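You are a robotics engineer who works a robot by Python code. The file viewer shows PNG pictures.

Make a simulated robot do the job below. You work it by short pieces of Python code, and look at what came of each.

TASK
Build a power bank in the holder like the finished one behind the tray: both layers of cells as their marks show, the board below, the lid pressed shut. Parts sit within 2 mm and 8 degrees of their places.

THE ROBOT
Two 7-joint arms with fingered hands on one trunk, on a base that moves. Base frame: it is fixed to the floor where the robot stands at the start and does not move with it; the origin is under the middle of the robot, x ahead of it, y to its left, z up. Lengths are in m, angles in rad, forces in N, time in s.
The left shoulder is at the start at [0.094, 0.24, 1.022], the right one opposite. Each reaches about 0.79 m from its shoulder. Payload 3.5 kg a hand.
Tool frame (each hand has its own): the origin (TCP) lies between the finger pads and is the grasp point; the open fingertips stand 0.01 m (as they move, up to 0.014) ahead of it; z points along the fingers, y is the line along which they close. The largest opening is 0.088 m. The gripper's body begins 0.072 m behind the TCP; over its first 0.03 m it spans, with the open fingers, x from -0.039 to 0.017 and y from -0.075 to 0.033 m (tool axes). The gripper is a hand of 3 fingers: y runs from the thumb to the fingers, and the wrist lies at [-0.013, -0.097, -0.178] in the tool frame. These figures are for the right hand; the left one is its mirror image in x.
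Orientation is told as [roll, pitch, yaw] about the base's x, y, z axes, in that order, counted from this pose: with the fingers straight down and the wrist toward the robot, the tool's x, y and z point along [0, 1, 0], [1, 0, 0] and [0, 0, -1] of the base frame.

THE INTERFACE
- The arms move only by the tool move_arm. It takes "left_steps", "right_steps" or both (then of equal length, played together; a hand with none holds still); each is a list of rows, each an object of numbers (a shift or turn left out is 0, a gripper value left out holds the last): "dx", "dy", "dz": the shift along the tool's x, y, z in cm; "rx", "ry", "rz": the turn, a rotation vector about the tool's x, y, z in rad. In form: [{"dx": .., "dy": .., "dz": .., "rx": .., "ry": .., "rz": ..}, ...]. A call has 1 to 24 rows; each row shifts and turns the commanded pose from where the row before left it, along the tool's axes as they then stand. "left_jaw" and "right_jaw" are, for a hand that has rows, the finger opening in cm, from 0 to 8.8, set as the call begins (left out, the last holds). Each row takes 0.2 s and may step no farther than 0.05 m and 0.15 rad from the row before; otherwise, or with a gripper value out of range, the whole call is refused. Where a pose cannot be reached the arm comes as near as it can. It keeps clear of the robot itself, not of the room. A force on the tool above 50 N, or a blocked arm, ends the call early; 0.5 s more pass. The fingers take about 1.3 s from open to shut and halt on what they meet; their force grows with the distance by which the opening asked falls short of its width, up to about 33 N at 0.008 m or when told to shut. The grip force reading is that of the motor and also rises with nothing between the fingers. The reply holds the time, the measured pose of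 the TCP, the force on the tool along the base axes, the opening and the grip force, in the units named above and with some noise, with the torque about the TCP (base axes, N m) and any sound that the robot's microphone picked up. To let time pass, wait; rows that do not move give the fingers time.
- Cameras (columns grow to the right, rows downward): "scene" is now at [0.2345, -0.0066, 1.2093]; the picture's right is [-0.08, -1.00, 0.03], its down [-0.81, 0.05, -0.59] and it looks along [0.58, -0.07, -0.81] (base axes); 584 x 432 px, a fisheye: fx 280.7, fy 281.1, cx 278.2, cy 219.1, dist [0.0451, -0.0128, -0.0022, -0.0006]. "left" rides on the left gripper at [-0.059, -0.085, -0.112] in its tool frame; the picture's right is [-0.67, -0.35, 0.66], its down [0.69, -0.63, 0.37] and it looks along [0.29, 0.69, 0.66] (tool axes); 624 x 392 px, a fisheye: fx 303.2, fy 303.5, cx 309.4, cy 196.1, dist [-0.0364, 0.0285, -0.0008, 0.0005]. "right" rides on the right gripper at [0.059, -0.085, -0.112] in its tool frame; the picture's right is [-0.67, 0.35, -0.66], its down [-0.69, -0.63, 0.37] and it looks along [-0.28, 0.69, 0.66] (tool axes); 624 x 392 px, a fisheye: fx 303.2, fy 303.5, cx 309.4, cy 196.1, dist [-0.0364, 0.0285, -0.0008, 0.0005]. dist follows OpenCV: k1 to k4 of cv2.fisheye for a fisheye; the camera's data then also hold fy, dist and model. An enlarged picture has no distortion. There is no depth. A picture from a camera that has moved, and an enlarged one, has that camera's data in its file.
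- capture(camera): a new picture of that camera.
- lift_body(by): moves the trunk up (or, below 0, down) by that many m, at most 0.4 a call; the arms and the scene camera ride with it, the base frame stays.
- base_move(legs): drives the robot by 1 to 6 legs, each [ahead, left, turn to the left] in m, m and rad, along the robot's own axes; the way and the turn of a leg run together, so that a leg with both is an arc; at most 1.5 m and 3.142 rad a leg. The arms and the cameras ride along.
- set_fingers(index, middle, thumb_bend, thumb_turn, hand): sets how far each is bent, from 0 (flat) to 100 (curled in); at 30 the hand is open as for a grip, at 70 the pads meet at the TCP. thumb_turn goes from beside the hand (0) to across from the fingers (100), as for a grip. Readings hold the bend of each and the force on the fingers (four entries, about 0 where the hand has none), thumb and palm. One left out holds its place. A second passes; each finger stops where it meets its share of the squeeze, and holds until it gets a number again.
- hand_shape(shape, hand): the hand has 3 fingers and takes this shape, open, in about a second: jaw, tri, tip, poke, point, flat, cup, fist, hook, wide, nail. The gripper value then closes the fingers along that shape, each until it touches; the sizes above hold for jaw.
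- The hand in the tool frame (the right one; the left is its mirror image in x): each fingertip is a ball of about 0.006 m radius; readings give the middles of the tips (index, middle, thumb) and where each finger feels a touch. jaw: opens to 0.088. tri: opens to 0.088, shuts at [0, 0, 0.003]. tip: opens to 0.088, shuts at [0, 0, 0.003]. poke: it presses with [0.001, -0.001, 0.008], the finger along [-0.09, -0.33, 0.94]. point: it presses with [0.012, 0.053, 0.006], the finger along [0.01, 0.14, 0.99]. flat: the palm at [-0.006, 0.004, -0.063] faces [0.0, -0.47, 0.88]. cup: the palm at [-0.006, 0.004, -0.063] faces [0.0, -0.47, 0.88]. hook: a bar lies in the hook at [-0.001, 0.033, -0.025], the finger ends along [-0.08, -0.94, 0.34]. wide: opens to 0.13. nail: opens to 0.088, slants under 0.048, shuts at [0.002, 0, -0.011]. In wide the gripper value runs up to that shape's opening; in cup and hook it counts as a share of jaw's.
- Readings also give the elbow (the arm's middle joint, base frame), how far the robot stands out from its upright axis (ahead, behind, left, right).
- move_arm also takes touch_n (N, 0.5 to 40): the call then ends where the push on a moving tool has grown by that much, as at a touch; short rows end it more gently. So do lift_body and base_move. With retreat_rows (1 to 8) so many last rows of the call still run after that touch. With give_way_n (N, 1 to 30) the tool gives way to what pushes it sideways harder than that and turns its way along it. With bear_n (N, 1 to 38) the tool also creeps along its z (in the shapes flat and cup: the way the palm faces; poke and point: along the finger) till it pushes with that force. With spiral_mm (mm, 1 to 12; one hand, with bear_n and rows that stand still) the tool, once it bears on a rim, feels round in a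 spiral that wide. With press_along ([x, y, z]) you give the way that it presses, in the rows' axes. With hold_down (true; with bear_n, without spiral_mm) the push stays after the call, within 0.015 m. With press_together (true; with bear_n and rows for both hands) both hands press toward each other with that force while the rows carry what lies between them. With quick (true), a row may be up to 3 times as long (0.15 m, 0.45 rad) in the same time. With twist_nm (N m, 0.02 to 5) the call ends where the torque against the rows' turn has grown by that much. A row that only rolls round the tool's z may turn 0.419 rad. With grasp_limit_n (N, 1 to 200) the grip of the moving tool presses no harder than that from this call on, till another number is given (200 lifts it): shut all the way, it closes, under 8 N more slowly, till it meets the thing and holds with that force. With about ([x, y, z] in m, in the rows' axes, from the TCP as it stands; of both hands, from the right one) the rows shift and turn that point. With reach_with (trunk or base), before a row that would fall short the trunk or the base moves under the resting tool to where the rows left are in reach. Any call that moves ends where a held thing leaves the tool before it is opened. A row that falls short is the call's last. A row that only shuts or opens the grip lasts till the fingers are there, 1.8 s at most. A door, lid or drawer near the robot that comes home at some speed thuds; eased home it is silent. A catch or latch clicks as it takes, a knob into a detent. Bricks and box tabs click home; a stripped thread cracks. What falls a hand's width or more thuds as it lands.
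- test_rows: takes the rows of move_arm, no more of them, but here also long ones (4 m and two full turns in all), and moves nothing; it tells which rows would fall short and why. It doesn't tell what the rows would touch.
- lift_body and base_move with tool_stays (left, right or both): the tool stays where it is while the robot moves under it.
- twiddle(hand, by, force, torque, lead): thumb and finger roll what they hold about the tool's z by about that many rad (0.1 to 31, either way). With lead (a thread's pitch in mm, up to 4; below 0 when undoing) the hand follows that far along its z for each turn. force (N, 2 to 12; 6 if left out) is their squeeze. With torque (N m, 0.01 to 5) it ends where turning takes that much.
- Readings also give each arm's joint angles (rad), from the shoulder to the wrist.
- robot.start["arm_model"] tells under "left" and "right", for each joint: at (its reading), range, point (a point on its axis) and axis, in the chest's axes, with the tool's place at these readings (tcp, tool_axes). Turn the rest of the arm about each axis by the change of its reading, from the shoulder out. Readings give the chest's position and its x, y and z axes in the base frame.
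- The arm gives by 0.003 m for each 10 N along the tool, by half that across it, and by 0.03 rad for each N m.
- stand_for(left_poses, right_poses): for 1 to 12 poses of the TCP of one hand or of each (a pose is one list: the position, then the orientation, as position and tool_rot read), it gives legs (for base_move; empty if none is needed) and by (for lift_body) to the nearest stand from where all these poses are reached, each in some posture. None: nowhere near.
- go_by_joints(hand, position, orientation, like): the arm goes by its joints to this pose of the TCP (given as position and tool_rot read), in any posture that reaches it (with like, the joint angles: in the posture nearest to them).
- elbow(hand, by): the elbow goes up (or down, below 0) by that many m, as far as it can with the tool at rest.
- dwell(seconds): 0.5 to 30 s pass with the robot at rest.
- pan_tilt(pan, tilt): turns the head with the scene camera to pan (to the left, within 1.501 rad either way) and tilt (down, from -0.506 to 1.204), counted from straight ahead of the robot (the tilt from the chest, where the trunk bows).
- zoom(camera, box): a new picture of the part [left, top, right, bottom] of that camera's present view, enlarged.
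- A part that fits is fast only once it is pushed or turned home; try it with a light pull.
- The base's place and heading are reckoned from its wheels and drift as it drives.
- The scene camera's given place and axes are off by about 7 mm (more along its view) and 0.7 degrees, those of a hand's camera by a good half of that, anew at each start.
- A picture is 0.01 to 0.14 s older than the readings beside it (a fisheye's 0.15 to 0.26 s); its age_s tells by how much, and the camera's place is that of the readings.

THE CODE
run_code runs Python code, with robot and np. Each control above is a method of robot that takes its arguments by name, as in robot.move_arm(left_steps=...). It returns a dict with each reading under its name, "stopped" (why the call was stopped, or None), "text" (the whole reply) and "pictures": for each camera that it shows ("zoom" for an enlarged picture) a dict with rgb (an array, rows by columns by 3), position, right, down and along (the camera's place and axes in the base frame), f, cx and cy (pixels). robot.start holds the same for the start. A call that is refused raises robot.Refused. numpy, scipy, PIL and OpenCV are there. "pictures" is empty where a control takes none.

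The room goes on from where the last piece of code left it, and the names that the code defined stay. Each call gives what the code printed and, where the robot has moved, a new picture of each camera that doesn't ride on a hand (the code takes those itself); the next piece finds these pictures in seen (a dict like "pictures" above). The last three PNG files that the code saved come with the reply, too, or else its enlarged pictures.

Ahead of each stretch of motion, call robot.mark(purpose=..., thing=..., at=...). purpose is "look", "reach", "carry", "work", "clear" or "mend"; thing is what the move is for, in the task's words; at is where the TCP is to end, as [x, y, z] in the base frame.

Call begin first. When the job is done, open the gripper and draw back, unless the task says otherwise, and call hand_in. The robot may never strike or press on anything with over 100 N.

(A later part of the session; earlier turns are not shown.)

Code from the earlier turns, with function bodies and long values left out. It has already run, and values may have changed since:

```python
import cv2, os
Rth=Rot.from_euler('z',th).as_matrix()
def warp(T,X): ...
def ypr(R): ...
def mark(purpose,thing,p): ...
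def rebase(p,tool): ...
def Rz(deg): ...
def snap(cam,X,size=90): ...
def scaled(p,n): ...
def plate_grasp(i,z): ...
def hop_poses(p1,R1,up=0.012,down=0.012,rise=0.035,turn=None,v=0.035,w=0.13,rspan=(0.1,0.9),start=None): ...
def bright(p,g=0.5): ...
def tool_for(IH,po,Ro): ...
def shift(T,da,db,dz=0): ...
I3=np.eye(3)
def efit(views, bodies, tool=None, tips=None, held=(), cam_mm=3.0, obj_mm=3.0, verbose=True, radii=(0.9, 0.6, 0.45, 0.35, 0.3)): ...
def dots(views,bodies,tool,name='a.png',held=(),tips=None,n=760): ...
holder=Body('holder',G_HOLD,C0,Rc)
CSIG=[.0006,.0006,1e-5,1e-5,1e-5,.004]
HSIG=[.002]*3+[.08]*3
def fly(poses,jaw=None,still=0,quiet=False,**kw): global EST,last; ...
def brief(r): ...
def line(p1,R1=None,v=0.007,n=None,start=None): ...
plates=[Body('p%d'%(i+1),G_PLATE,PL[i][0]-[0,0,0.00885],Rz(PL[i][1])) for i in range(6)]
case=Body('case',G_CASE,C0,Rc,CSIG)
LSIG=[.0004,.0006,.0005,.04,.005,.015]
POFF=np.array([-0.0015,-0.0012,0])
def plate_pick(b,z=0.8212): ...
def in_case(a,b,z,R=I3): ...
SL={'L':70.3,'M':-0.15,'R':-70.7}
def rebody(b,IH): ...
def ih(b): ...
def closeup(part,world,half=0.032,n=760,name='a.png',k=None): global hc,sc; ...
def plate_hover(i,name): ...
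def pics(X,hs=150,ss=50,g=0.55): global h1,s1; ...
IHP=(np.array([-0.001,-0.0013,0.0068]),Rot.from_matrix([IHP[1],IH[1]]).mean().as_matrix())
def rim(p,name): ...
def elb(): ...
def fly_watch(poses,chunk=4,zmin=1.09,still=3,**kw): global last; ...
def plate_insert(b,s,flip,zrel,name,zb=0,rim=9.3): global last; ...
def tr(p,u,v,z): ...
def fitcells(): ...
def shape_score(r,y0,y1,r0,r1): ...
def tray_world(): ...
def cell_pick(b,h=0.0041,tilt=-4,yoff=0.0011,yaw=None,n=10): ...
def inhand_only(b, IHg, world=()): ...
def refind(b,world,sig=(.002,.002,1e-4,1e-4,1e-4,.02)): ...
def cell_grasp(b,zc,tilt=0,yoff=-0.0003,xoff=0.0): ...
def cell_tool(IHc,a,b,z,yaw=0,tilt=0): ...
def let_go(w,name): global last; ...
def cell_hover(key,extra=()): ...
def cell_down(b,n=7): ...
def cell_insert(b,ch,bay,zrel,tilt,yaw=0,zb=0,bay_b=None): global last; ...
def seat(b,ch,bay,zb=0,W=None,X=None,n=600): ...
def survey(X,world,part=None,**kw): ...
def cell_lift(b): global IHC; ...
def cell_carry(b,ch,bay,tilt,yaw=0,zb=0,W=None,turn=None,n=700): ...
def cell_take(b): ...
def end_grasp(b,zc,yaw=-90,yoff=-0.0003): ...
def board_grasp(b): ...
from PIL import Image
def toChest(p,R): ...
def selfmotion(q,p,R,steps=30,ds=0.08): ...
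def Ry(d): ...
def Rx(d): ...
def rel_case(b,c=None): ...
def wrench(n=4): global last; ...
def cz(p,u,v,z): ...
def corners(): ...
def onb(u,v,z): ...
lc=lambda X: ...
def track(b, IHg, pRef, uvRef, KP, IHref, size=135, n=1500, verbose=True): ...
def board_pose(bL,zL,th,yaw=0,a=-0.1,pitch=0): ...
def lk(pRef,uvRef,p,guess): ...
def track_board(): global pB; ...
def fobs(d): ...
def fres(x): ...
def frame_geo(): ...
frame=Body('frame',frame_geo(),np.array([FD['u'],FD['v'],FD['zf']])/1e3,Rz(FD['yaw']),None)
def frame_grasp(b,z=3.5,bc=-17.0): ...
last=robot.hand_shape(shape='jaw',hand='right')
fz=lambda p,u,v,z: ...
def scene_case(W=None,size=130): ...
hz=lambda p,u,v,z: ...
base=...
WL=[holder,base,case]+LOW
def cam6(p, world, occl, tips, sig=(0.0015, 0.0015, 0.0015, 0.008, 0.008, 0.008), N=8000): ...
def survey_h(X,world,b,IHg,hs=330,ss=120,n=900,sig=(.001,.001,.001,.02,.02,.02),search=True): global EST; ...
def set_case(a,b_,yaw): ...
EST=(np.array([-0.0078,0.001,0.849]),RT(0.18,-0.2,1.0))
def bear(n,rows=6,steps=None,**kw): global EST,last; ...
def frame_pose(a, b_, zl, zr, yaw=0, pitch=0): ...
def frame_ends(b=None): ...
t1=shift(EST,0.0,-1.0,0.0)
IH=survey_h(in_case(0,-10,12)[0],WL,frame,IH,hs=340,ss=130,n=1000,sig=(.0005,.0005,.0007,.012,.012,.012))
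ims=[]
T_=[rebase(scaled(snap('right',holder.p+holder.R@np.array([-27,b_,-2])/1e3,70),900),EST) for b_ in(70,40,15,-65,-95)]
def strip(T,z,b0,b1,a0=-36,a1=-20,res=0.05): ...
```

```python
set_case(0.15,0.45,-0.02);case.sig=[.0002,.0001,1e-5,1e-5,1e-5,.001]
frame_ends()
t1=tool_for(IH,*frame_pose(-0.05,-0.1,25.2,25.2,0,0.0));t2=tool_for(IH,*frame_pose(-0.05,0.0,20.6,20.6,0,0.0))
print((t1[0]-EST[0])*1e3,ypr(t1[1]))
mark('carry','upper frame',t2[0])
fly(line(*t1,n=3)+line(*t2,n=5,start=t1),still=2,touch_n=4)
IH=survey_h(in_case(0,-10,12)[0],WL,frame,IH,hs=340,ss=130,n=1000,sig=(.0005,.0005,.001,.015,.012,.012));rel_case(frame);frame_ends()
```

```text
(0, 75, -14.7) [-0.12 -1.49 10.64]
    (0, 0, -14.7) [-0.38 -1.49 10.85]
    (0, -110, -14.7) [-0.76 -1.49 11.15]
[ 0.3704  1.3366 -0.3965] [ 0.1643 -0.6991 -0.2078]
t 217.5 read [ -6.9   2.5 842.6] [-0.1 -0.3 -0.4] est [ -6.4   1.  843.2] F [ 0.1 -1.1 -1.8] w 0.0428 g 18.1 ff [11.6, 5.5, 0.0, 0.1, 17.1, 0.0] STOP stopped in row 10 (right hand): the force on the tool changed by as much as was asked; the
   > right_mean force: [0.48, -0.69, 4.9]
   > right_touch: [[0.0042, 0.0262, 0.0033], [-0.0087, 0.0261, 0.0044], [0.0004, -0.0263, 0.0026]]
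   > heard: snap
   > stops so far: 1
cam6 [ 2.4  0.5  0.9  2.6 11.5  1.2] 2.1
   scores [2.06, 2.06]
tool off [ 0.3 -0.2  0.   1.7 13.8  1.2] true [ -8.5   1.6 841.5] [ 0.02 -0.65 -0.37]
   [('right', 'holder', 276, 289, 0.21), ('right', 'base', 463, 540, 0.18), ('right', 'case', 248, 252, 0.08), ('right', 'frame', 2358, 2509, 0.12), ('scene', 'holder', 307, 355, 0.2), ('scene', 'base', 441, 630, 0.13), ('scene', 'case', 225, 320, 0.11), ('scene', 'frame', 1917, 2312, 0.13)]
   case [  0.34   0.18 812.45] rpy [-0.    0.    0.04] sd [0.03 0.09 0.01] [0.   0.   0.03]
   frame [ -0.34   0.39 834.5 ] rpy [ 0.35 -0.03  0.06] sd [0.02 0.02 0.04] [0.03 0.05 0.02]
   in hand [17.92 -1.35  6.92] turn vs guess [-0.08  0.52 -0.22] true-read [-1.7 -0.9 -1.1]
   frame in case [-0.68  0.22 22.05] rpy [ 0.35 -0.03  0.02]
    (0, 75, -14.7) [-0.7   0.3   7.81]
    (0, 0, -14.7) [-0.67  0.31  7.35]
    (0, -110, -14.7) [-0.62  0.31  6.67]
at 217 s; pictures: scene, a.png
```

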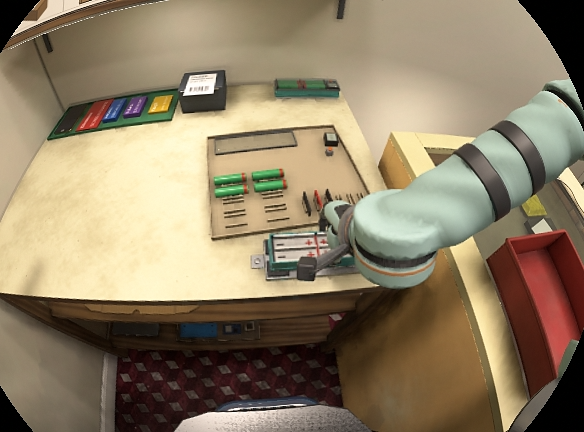

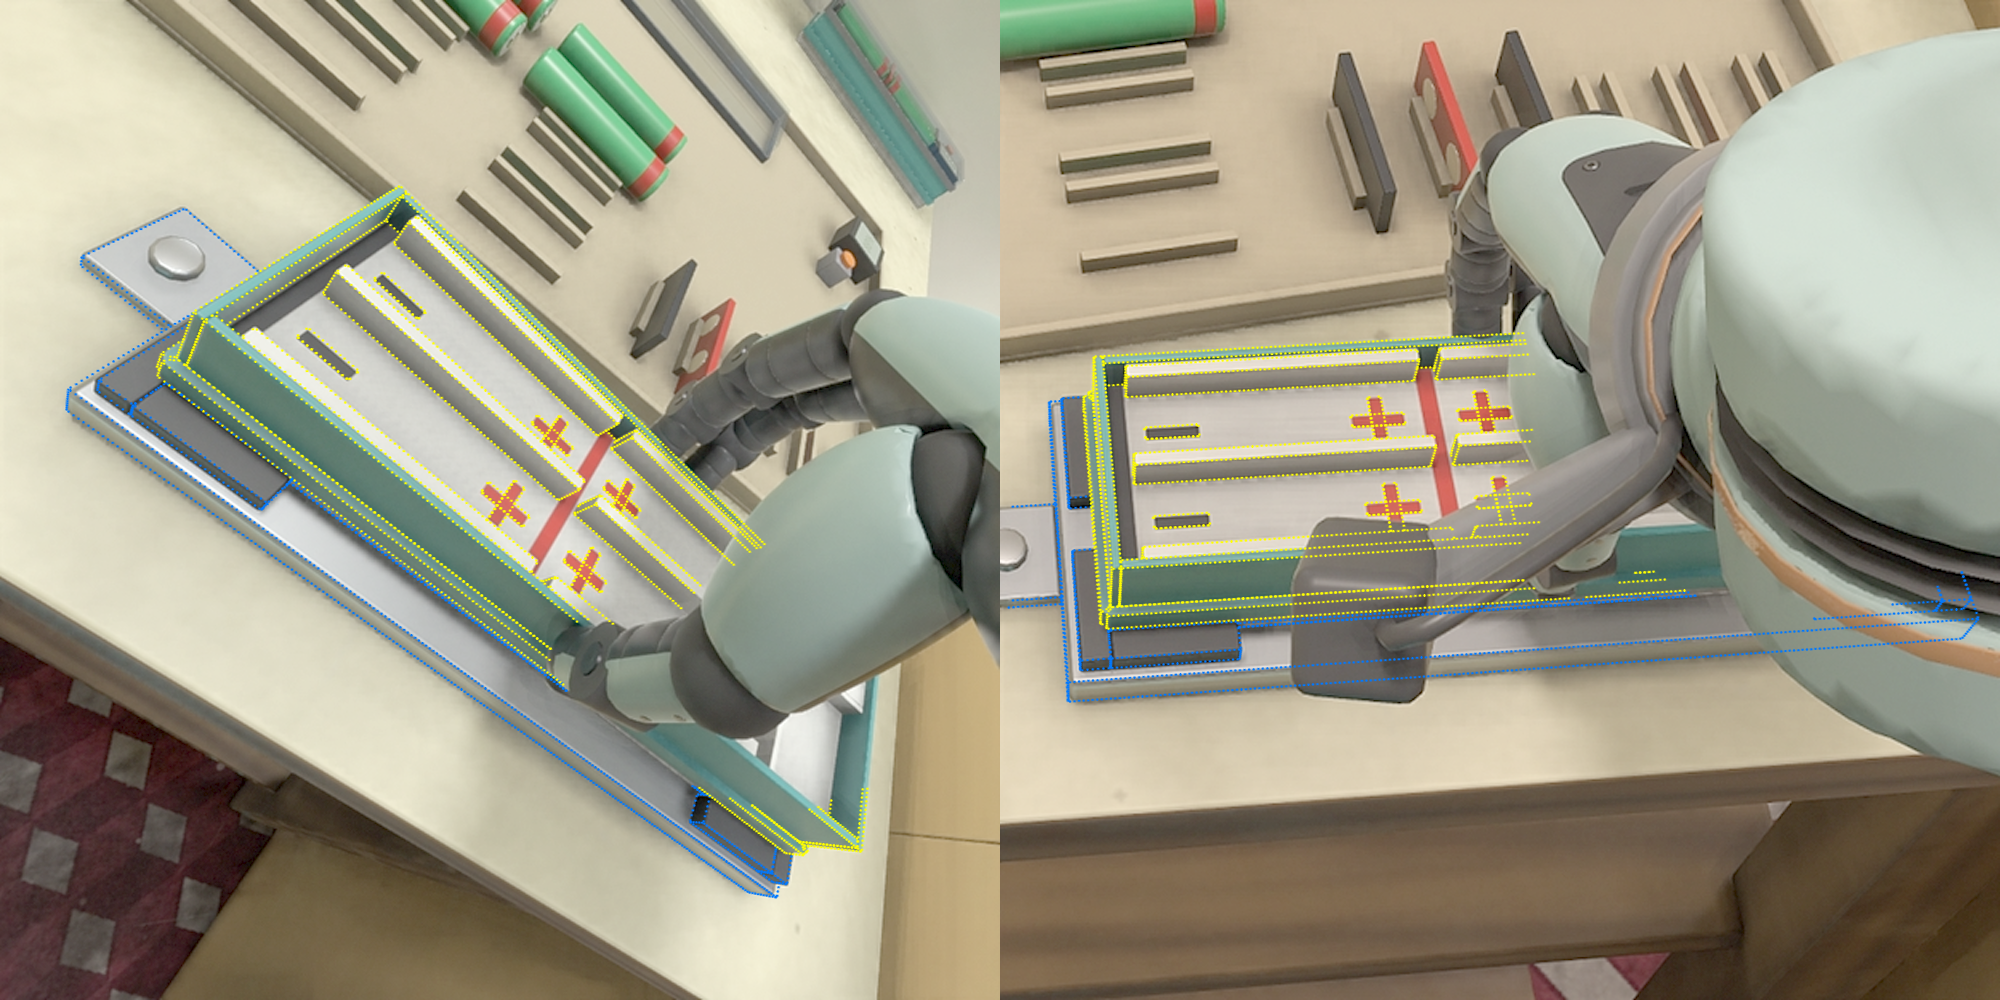

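```python
mark('work','upper frame',EST[0])
bear(12,6);print(last['text'][-600:])
IH=survey_h(in_case(0,-10,12)[0],WL,frame,IH,hs=340,ss=130,n=1000,sig=(.0005,.0005,.0015,.015,.012,.012));rel_case(frame);frame_ends()
```

```text
t 219.0 read [ -7.8   1.9 840.4] [-0.1 -0.6 -0.5] est [ -9.4   1.  839.3] F [-1.1 -3.1 12.4] w 0.0429 g 17.9 ff [12.5, 6.0, 0.0, 0.0, 18.9, 0.0] 
   > right_mean force: [0.61, -1.92, 10.62]
   > right_touch: [[0.0044, 0.0265, 0.0031], [-0.009, 0.0259, 0.0029], [-0.0009, -0.0261, 0.0013]]
   > stops so far: 1
01, -0.0302, 0.002]]
right_touch: [[0.0044, 0.0265, 0.0031], [-0.009, 0.0259, 0.0029], [-0.0009, -0.0261, 0.0013]]
right_joint angles: [2.391, 1.002, -2.128, 2.461, -2.597, 1.318, -1.361]
right_elbow: [0.6996, 0.0196, 1.2047]
right joints allow a turn about the tool's z of: [5.061, -1.047]
trunk travel left (down, up): [-0.121, 0.334]
robot x, y, heading: [0.2114, 0.1084, 0.6]
stands out: [0.502, 0.249, 0.606, 0.42]
chest position: [0.2592, 0.1424, 1.0349]
chest axes: [[0.787, 0.5444, -0.2904], [-0.5691, 0.8222, -0.001], [0.2382, 0.1661, 0.9569]]
head pan, tilt: [-0.089, 0.648]
stops so far: 1
cam6 [-0.1 -0.3 -0.7  5.8 10.1  4.4] 2.3
   scores [2.05, 2.05]
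tool off [ 0.2 -0.3 -0.1  4.2 12.6  2.4] true [ -8.3   2.  840. ] [ 0.01 -0.84 -0.29]
   [('right', 'holder', 268, 287, 0.2), ('right', 'base', 482, 540, 0.18), ('right', 'case', 220, 225, 0.04), ('right', 'frame', 2331, 2479, 0.12), ('scene', 'holder', 309, 347, 0.2), ('scene', 'base', 430, 632, 0.14), ('scene', 'case', 188, 288, 0.1), ('scene', 'frame', 1892, 2278, 0.13)]
   case [  0.34   0.19 812.45] rpy [-0.    0.    0.06] sd [0.03 0.09 0.01] [0.   0.   0.04]
   frame [ -0.32   0.4  834.44] rpy [ 0.32 -0.06  0.07] sd [0.02 0.02 0.04] [0.04 0.05 0.02]
   in hand [17.57 -1.58  5.49] turn vs guess [ 0.16 -0.11 -0.02] true-read [-0.5  0.  -0.4]
   frame in case [-0.66  0.21 21.99] rpy [ 0.32 -0.06  0.01]
    (0, 75, -14.7) [-0.65  0.29  7.7 ]
    (0, 0, -14.7) [-0.64  0.29  7.29]
    (0, -110, -14.7) [-0.63  0.3   6.68]
at 219 s; pictures: scene, a.png
```

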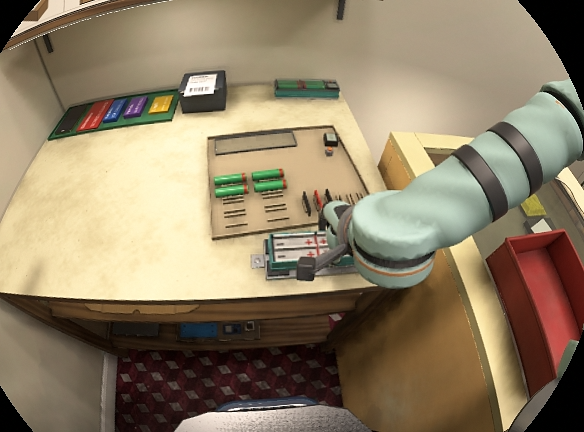

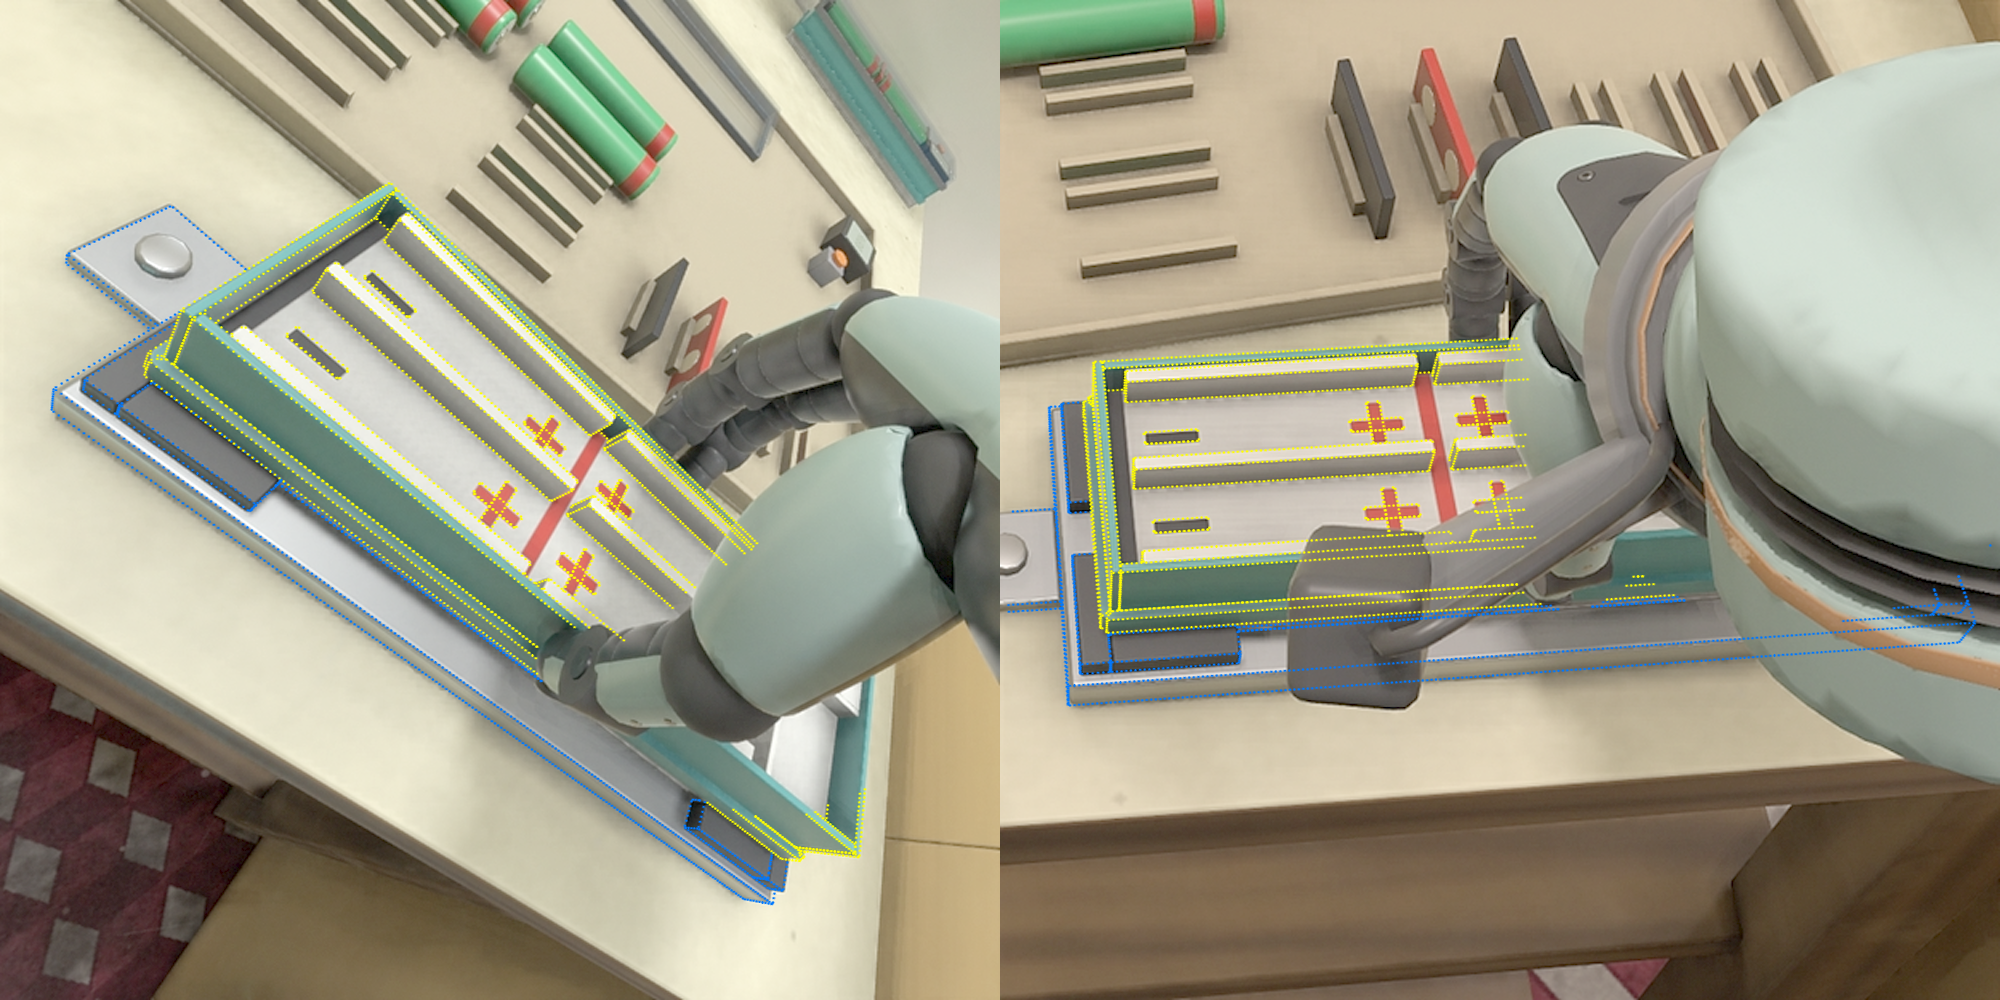

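```python
z_before=frame.p[2]
fly(line(*shift(EST,0,0,4.6),n=4),still=3);print(np.array(last['right_mean force'])@Rth)
IHg=(IH[0]+np.array([0.0003,0.0002,0.0015]),IH[1])
IH=survey_h(in_case(0,-10,12)[0],WL,frame,IHg,hs=340,ss=130,n=1000,sig=(.0005,.0005,.0015,.015,.012,.012));rel_case(frame);frame_ends()
```

```text
t 220.5 read [ -7.1   2.1 841.5] [-0.1 -0.5 -0.5] est [ -8.3   2.  844.6] F [ 0.2 -1.7  1.6] w 0.0426 g 17.9 ff [12.3, 5.4, 0.1, 0.1, 17.9, 0.0] 
   > right_mean force: [1.42, -2.2, 1.34]
   > right_touch: [[0.0049, 0.0259, 0.0035], [-0.009, 0.0257, 0.0029], [0.0005, -0.0258, 0.002]]
   > stops so far: 1
[-0.0702 -2.6175  1.34  ]
cam6 [1.1 0.6 1.2 4.4 9.3 2. ] 2.21
   scores [2.07, 2.07]
tool off [ 0.3 -0.2 -0.2  2.2 13.1  1.3] true [ -8.3   1.9 840.9] [-0.   -0.75 -0.38]
   [('right', 'holder', 267, 289, 0.19), ('right', 'base', 493, 556, 0.18), ('right', 'case', 227, 234, 0.07), ('right', 'frame', 2347, 2487, 0.12), ('scene', 'holder', 312, 356, 0.2), ('scene', 'base', 440, 630, 0.14), ('scene', 'case', 271, 367, 0.1), ('scene', 'frame', 1899, 2284, 0.13)]
   case [  0.37  -0.04 812.45] rpy [-0.    0.    0.08] sd [0.03 0.05 0.01] [0.   0.   0.04]
   frame [ -0.29   0.41 834.49] rpy [0.28 0.   0.05] sd [0.02 0.02 0.04] [0.03 0.05 0.02]
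   in hand [17.65 -1.59  6.25] turn vs guess [-0.03  0.05  0.  ] true-read [-1.2 -0.2 -0.6]
   frame in case [-0.66  0.45 22.04] rpy [ 0.28  0.   -0.03]
    (0, 75, -14.7) [-0.63  0.52  7.71]
    (0, 0, -14.7) [-0.66  0.52  7.34]
    (0, -110, -14.7) [-0.72  0.52  6.81]
at 221 s; pictures: scene, a.png
```

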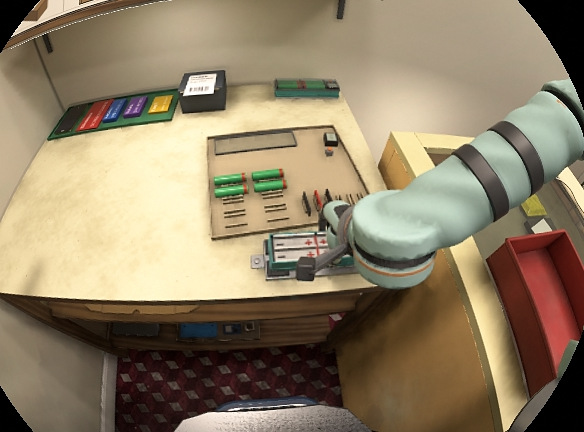

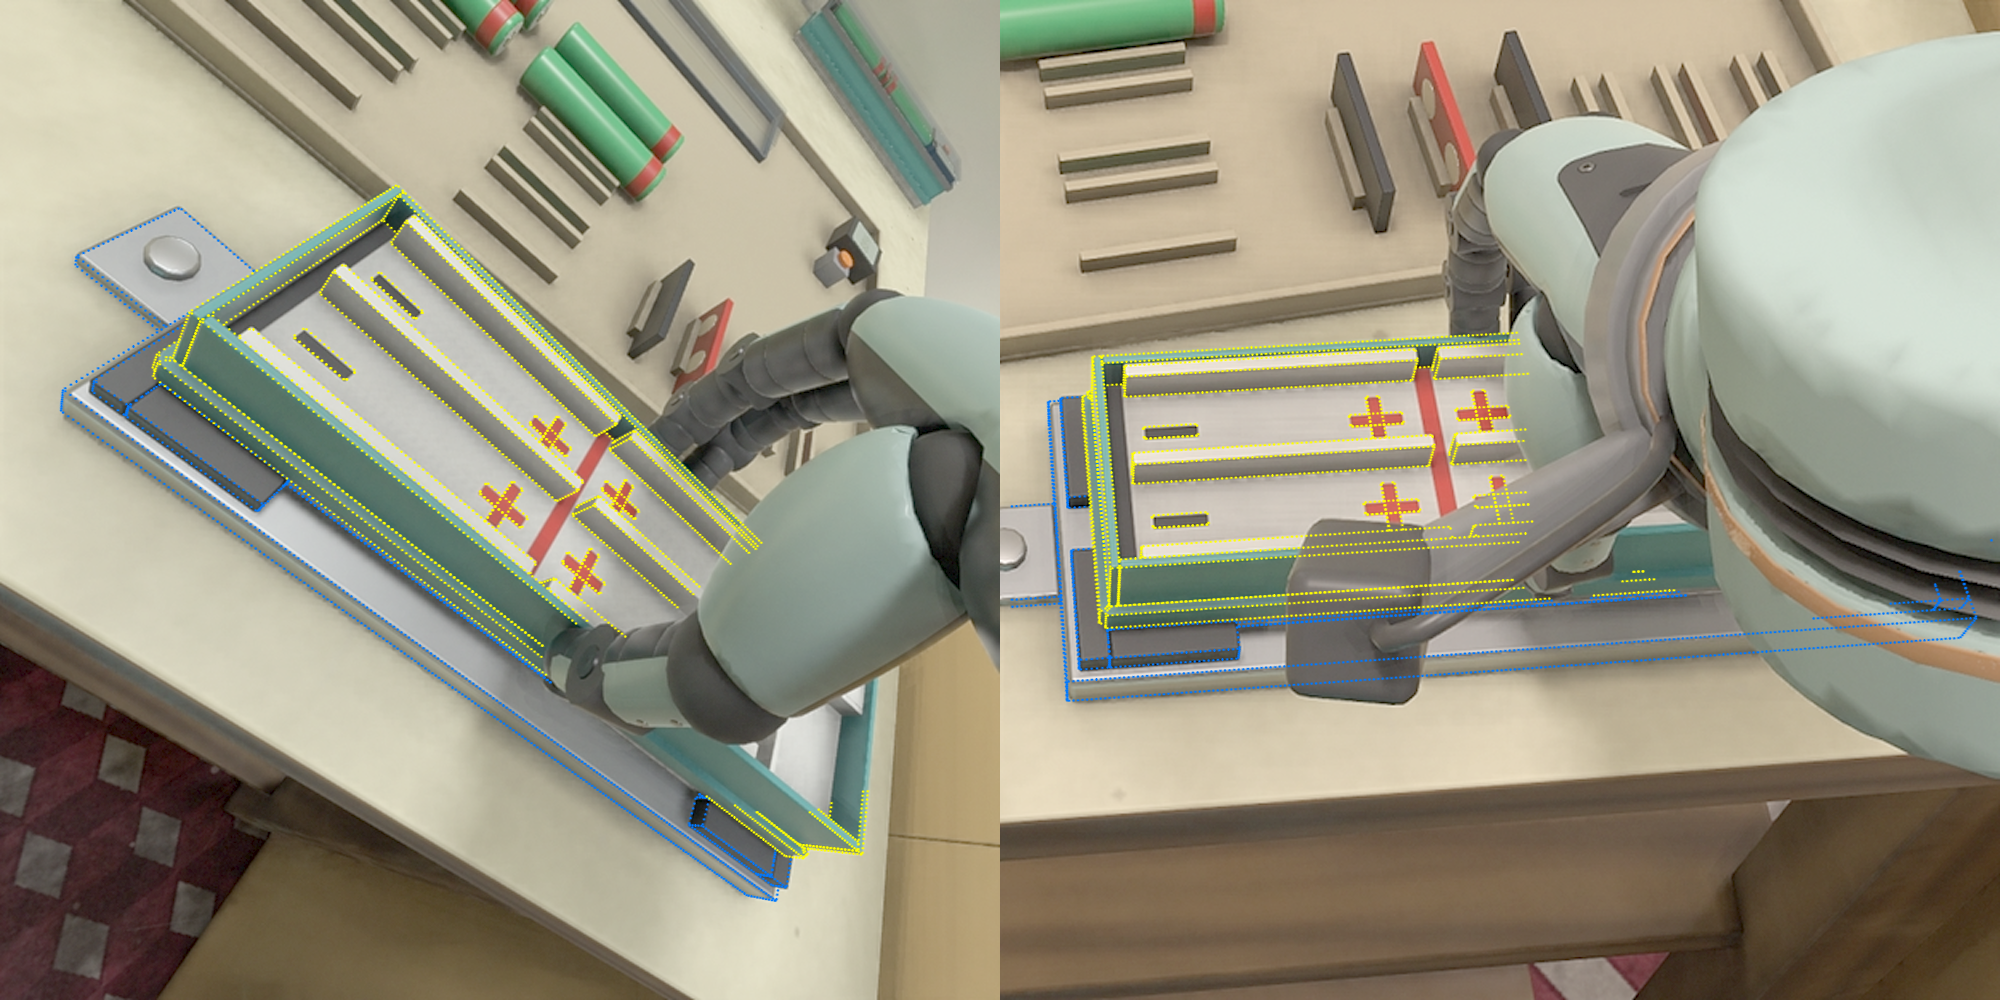

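```python
fly(line(*shift(EST,0,-0.3,1.7),n=2),still=3);print(np.array(last['right_mean force'])@Rth)
IHg=(IH[0]+np.array([0.0,0.0,0.0005]),IH[1])
IH=survey_h(in_case(0,-10,12)[0],WL,frame,IHg,hs=340,ss=130,n=700,sig=(.0005,.0005,.0015,.015,.012,.012));rel_case(frame);frame_ends()
```

```text
t 221.6 read [ -7.1   1.7 841.9] [ 0.2 -0.3 -0.5] est [ -8.3   1.6 842.6] F [ 0.4 -1.  -1.1] w 0.0428 g 17.7 ff [12.4, 5.2, 0.1, 0.0, 17.6, 0.1] 
   > right_mean force: [0.6, -0.76, -1.71]
   > right_touch: [[0.005, 0.0256, 0.0032], [-0.0092, 0.0254, 0.0038], [0.0, -0.026, 0.0018]]
   > stops so far: 1
[ 0.0661 -0.966  -1.71  ]
cam6 [ 1.1  0.7  0.   0.3  6.8 -0.4] 2.24
   scores [2.1, 2.1]
tool off [ 0.2 -0.1 -0.1  1.6 10.9  1.1] true [ -8.3   1.6 841.2] [ 0.08 -0.69 -0.36]
   [('right', 'holder', 279, 289, 0.22), ('right', 'base', 464, 540, 0.18), ('right', 'case', 231, 237, 0.07), ('right', 'frame', 2352, 2497, 0.12), ('scene', 'holder', 308, 355, 0.2), ('scene', 'base', 443, 627, 0.13), ('scene', 'case', 285, 390, 0.1), ('scene', 'frame', 1911, 2301, 0.13)]
   case [  0.35  -0.09 812.45] rpy [-0.    0.    0.07] sd [0.03 0.05 0.01] [0.   0.   0.03]
   frame [ -0.32   0.4  834.52] rpy [0.31 0.01 0.04] sd [0.02 0.02 0.04] [0.04 0.05 0.02]
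   in hand [17.98 -1.55  6.54] turn vs guess [-0.05  0.01  0.09] true-read [-1.2 -0.1 -0.7]
   frame in case [-0.67  0.49 22.08] rpy [ 0.31  0.01 -0.03]
    (0, 75, -14.7) [-0.63  0.57  7.78]
    (0, 0, -14.7) [-0.67  0.57  7.38]
    (0, -110, -14.7) [-0.73  0.57  6.79]
at 222 s; pictures: scene, a.png
```

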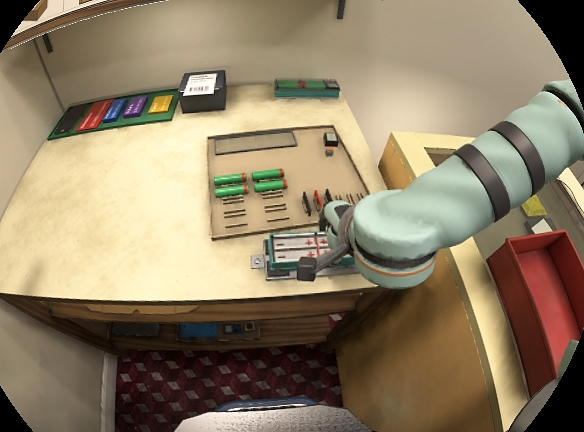

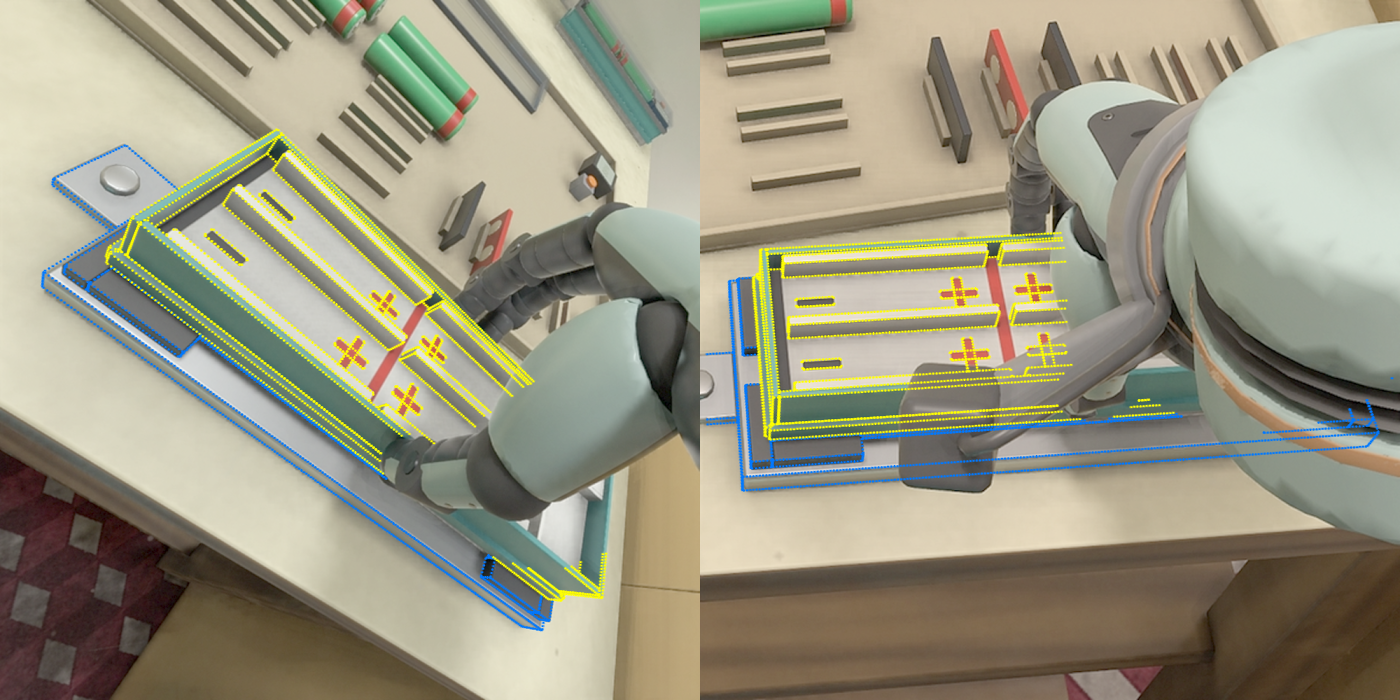

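```python
print(POFF,IHP,[ (b.name,b.use,b.sig) for b in plates] if isinstance(plates,list) else plates, plates[2].geo, HSIG, LSIG,CSIG)
let_go(6.2,'upper frame')
lower=case;lower.sig=None;lower.use=False
case=frame;case.name='frame';case.sig=[.0004,.0004,.0003,.003,.001,.002];case.use=True
UP=[];RIDERS=UP
WU=[holder,base,lower,case]
fly([(EST[0]+np.array([0,0,z]),EST[1]) for z in(0.005,0.016)],quiet=True)
p_,R_=plate_grasp(2,0.835);mark('reach','black contact plate',plate_grasp(2,0.8212)[0])
fly(hop_poses(p_,R_,up=0,down=0.01,rise=0.006,start=EST),still=2,jaw=0.9);print(elb())
plates[2].sig=[.0007,.0007,1e-5,.02,1e-5,.015]
survey(plates[2].p,plates[:3],None,hs=150,ss=50,n=700)
```

```text
[-0.0015 -0.0012  0.    ] (array([-0.001 , -0.0013,  0.0068]), array([[ 0.9994, -0.0194,  0.0273],
       [-0.0214, -0.9968,  0.0769],
       [ 0.0258, -0.0775, -0.9967]])) [('p1', True, None), ('p2', True, None), ('p3', True, None), ('p4', False, None), ('p5', False, None), ('p6', False, None)] [('box', array([0., 0., 0.]), array([0.0236, 0.0015, 0.0089]))] [0.002, 0.002, 0.002, 0.08, 0.08, 0.08] [0.0004, 0.0006, 0.0005, 0.04, 0.005, 0.015] [0.0006, 0.0006, 1e-05, 1e-05, 1e-05, 0.004]
t 223.0 read [ -8.    2.9 841.5] [ 0.  -0.3 -0.6] est [ -8.3   1.6 841.2] F [0.4 0.4 0.5] w 0.0618 g 0.1 ff [0.0, 0.0, 0.1, 0.0, 0.0, 0.0] 
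   > right_mean force: [0.28, -0.2, -0.45]
   > stops so far: 1
t 228.1 read [107.8 -27.9 835.1] [-83.2   0.   -0.4] est [106.3 -27.8 835. ] F [0.6 0.  0.4] w 0.0102 g 0.0 ff [0.1, 0.2, 0.0, 0.0, 0.0, 0.0] 
   > right_mean force: [0.0, 0.01, 0.34]
   > stops so far: 1
[-0.053  -0.1419  1.1605]
coarse [-0.3 -1.7 -0.7]
tool off [-0.3 -0.  -0.1 -2.3 -2.2 -5.3] true [106.7 -29.  833.6] [-83.41  -0.15   0.11]
   [('right', 'p1', 100, 101, 0.07), ('right', 'p2', 179, 201, 0.06), ('right', 'p3', 96, 114, 0.04), ('scene', 'p1', 179, 201, 0.15), ('scene', 'p2', 189, 201, 0.15), ('scene', 'p3', 115, 137, 0.15)]
   p3 [113.2  -47.66 811.92] rpy [ 0.34 -0.04  5.99] sd [0.09 0.06 0.01] [0.31 0.   0.19]
   true-read [-1.  -1.  -1.5]
at 228 s; pictures: scene, a.png
```

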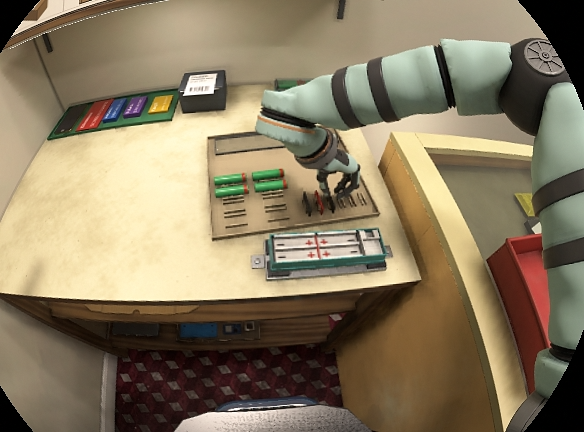

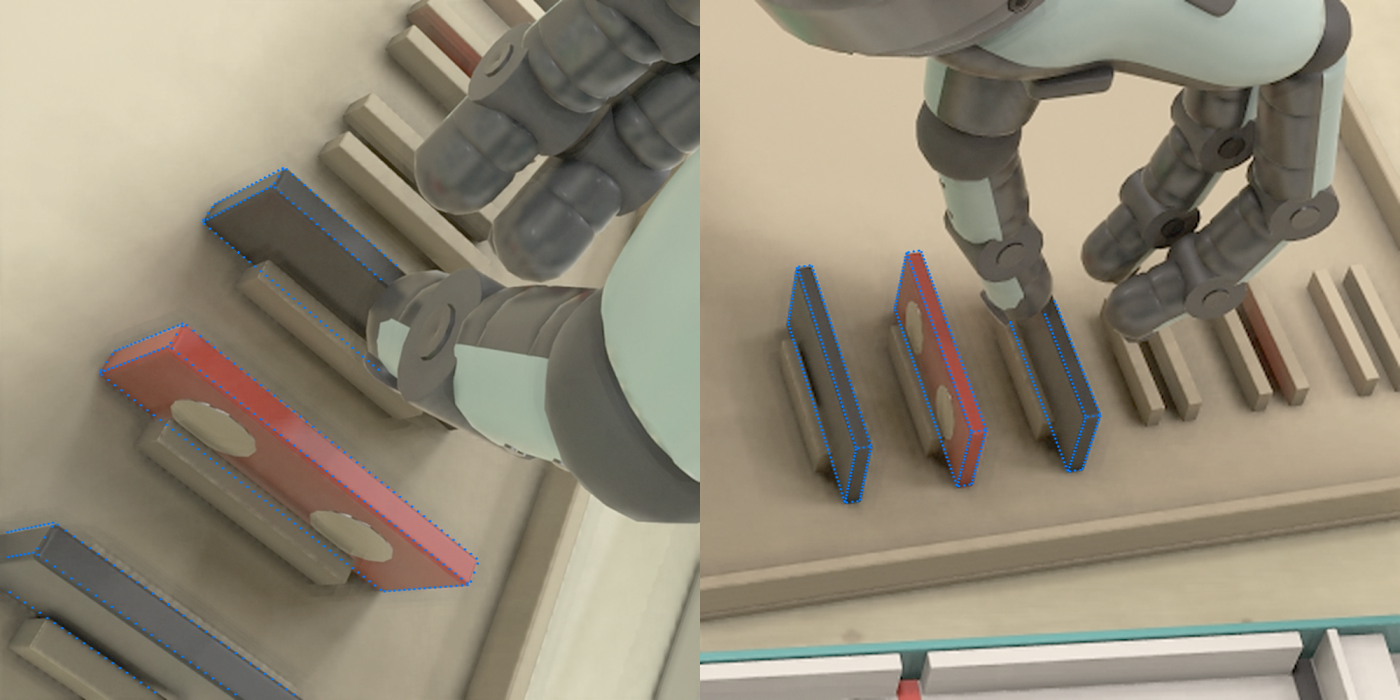

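```python
def scene_frame(size=140,sig=None):
    p=bright(scaled(snap('scene',case.p+np.array([0,-0.017,-0.008]),size),1700),0.55);p0,R0_=case.p.copy(),case.R.copy()
    efit([p],WU+UP,tool=EST);dR=case.R@R0_.T
    for r_ in RIDERS:
        if r_.sig is None: r_.p,r_.R=case.p+dR@(r_.p-p0),dR@r_.R
    return p
case.sig=[.001,.001,.001,.01,.005,.005]
pF=scene_frame()
im=pF['rgb'].copy()
Image.fromarray(im[500:1250]).save('b.png')
dots([pF],WU,EST,'a.png',n=1700)
Image.open('a.png').crop((0,500,1700,1250)).save('a.png')
```

```text
tool off None true [106.7 -29.  833.6] [-83.41  -0.15   0.11]
   [('scene', 'holder', 382, 407, 0.16), ('scene', 'base', 616, 711, 0.09), ('scene', 'frame', 3842, 3999, 0.09)]
   frame [ -0.5    0.31 834.48] rpy [ 0.18  0.25 -0.07] sd [0.08 0.04 0.16] [0.06 0.06 0.03]
at 228 s; pictures: b.png, a.png
```

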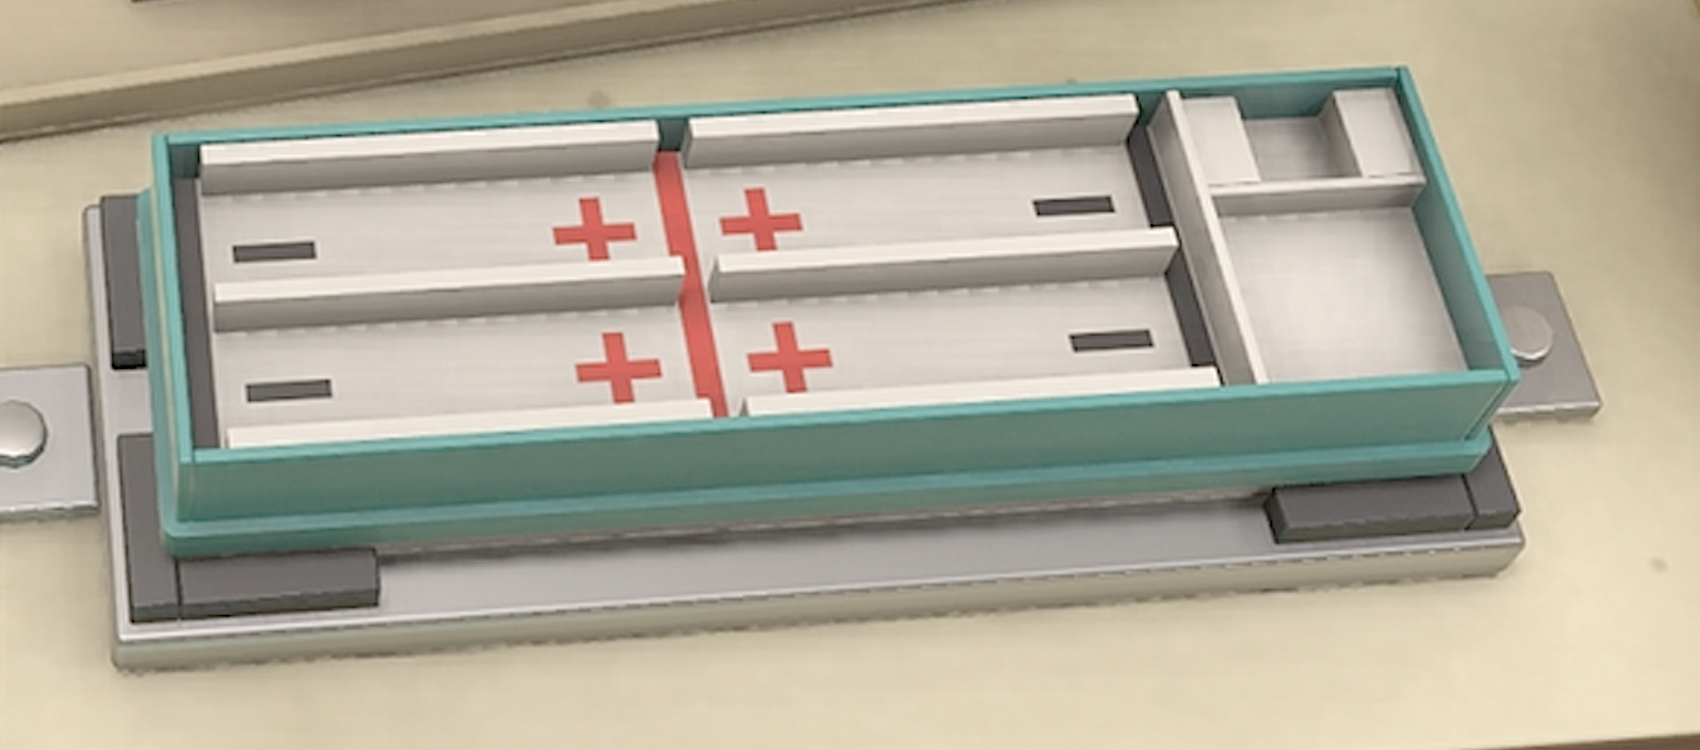

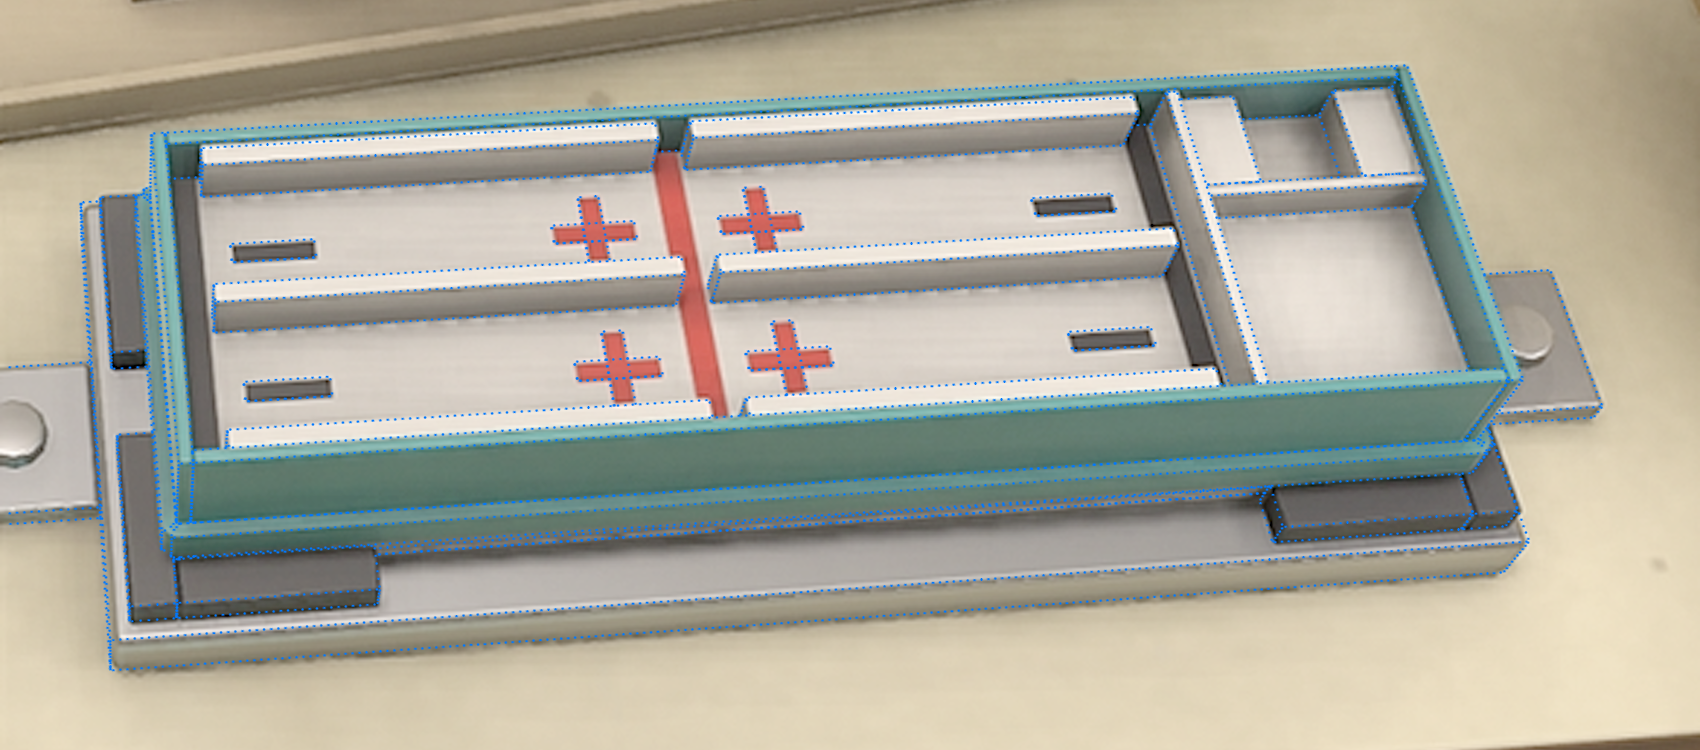

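```python
case.R=holder.R@Rz(-0.03)@Rx(0.1);case.sig=[.0003,.0003,.0002,.001,.001,.002]
b=plates[2];b.sig=None
plate_pick(b,0.8210)
IH=ih(b);print(IH[0]*1e3);b.sig=HSIG;b.half=0.032
def plate_at2(s,a,zb,tilt=0,flip=False,db=0):
    # zb: height of the middle of the lower edge; tilt>0 lowers the far corner
    R=Ry(tilt)@(Rz(180) if flip else I3);c=np.array([a,SL[s]+db,zb])+Ry(tilt)@np.array([0,0,8.85]);return in_case(*c,R)
mark('carry','black contact plate',tool_for(IH,*plate_at2('L',0,1))[0])
hv=tool_for(IH,*plate_at2('L',-0.6,15.0,4))
ps=hop_poses(*hv,up=0.016,down=0.008,rise=0.012,start=EST);print(len(ps))
fly(ps,still=3)
KEEP_B=True
survey(in_case(0,SL['L']-8,12)[0],WU+UP,b,hs=200,ss=60,n=760,IHg=IH);rel_case(b)
```

```text
t 229.2 read [107.1 -25.3 821.9] [-83.2   0.   -0.4] est [106.  -27.9 821. ] F [ 0.4 -0.6 -0.2] w 0.0102 g 0.1 ff [0.0, 0.0, 0.0, 0.0, 0.0, 0.0] 
   > stops so far: 1
t 230.4 read [107.1 -25.4 821.6] [-83.2   0.   -0.4] est [106.  -27.9 821. ] F [-0.8 -0.5  0.7] w 0.0011 g 9.7 ff [5.4, 3.1, 0.1, 0.0, 8.0, 0.0] 
   > right_mean force: [0.09, -0.08, 0.22]
   > right_touch: [[0.006, 0.0014, 0.0035], [-0.0092, 0.0017, 0.0025], [0.001, -0.0016, 0.0016]]
   > stops so far: 1
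   tips [[0.0054, 0.0064, 0.0039], [-0.0096, 0.0063, 0.0023], [-0.0009, -0.0062, 0.0018]]
[-1.5    -1.2     9.0832]
10
t 233.1 read [ -6.8  88.6 868.4] [-88.6  -0.5  -4.4] est [ -8.8  88.5 867.4] F [-0.1  0.3  0. ] w 0.0002 g 10.1 ff [5.4, 3.3, 0.0, 0.0, 8.6, 0.0] 
   > right_mean force: [-0.32, -0.11, -0.38]
   > right_touch: [[0.0062, 0.0018, 0.0028], [-0.0087, 0.0022, 0.0026], [0.0018, -0.0024, 0.0028]]
   > stops so far: 1
coarse [-3.  -0.5  2.7]
tool off [ 0.5 -0.1 -0.3  0.2  6.8  2.7] true [-10.4  88.1 869.5] [-89.01  -0.22  -4.43]
   [('right', 'holder', 270, 311, 0.13), ('right', 'base', 421, 485, 0.19), ('right', 'frame', 1585, 1717, 0.06), ('scene', 'holder', 255, 262, 0.11), ('scene', 'base', 383, 411, 0.11), ('scene', 'frame', 1149, 1223, 0.1)]
   frame [ -0.28   0.25 833.98] rpy [ 0.05  0.02 -0.26] sd [0.04 0.03 0.08] [0.05 0.05 0.03]
   scores [2.14, 2.14, 2.14] 2.16
   p3 [ -1.31  70.11 860.26] rpy [2.38 3.52 1.57] in hand [-0.67 -1.2   9.36]
   true-read [-3.6 -0.5  1.1]
   p3 in frame [-1.36 69.88 26.22] rpy [2.33 3.5  1.82]
at 233 s; pictures: scene, a.png, b.png
```

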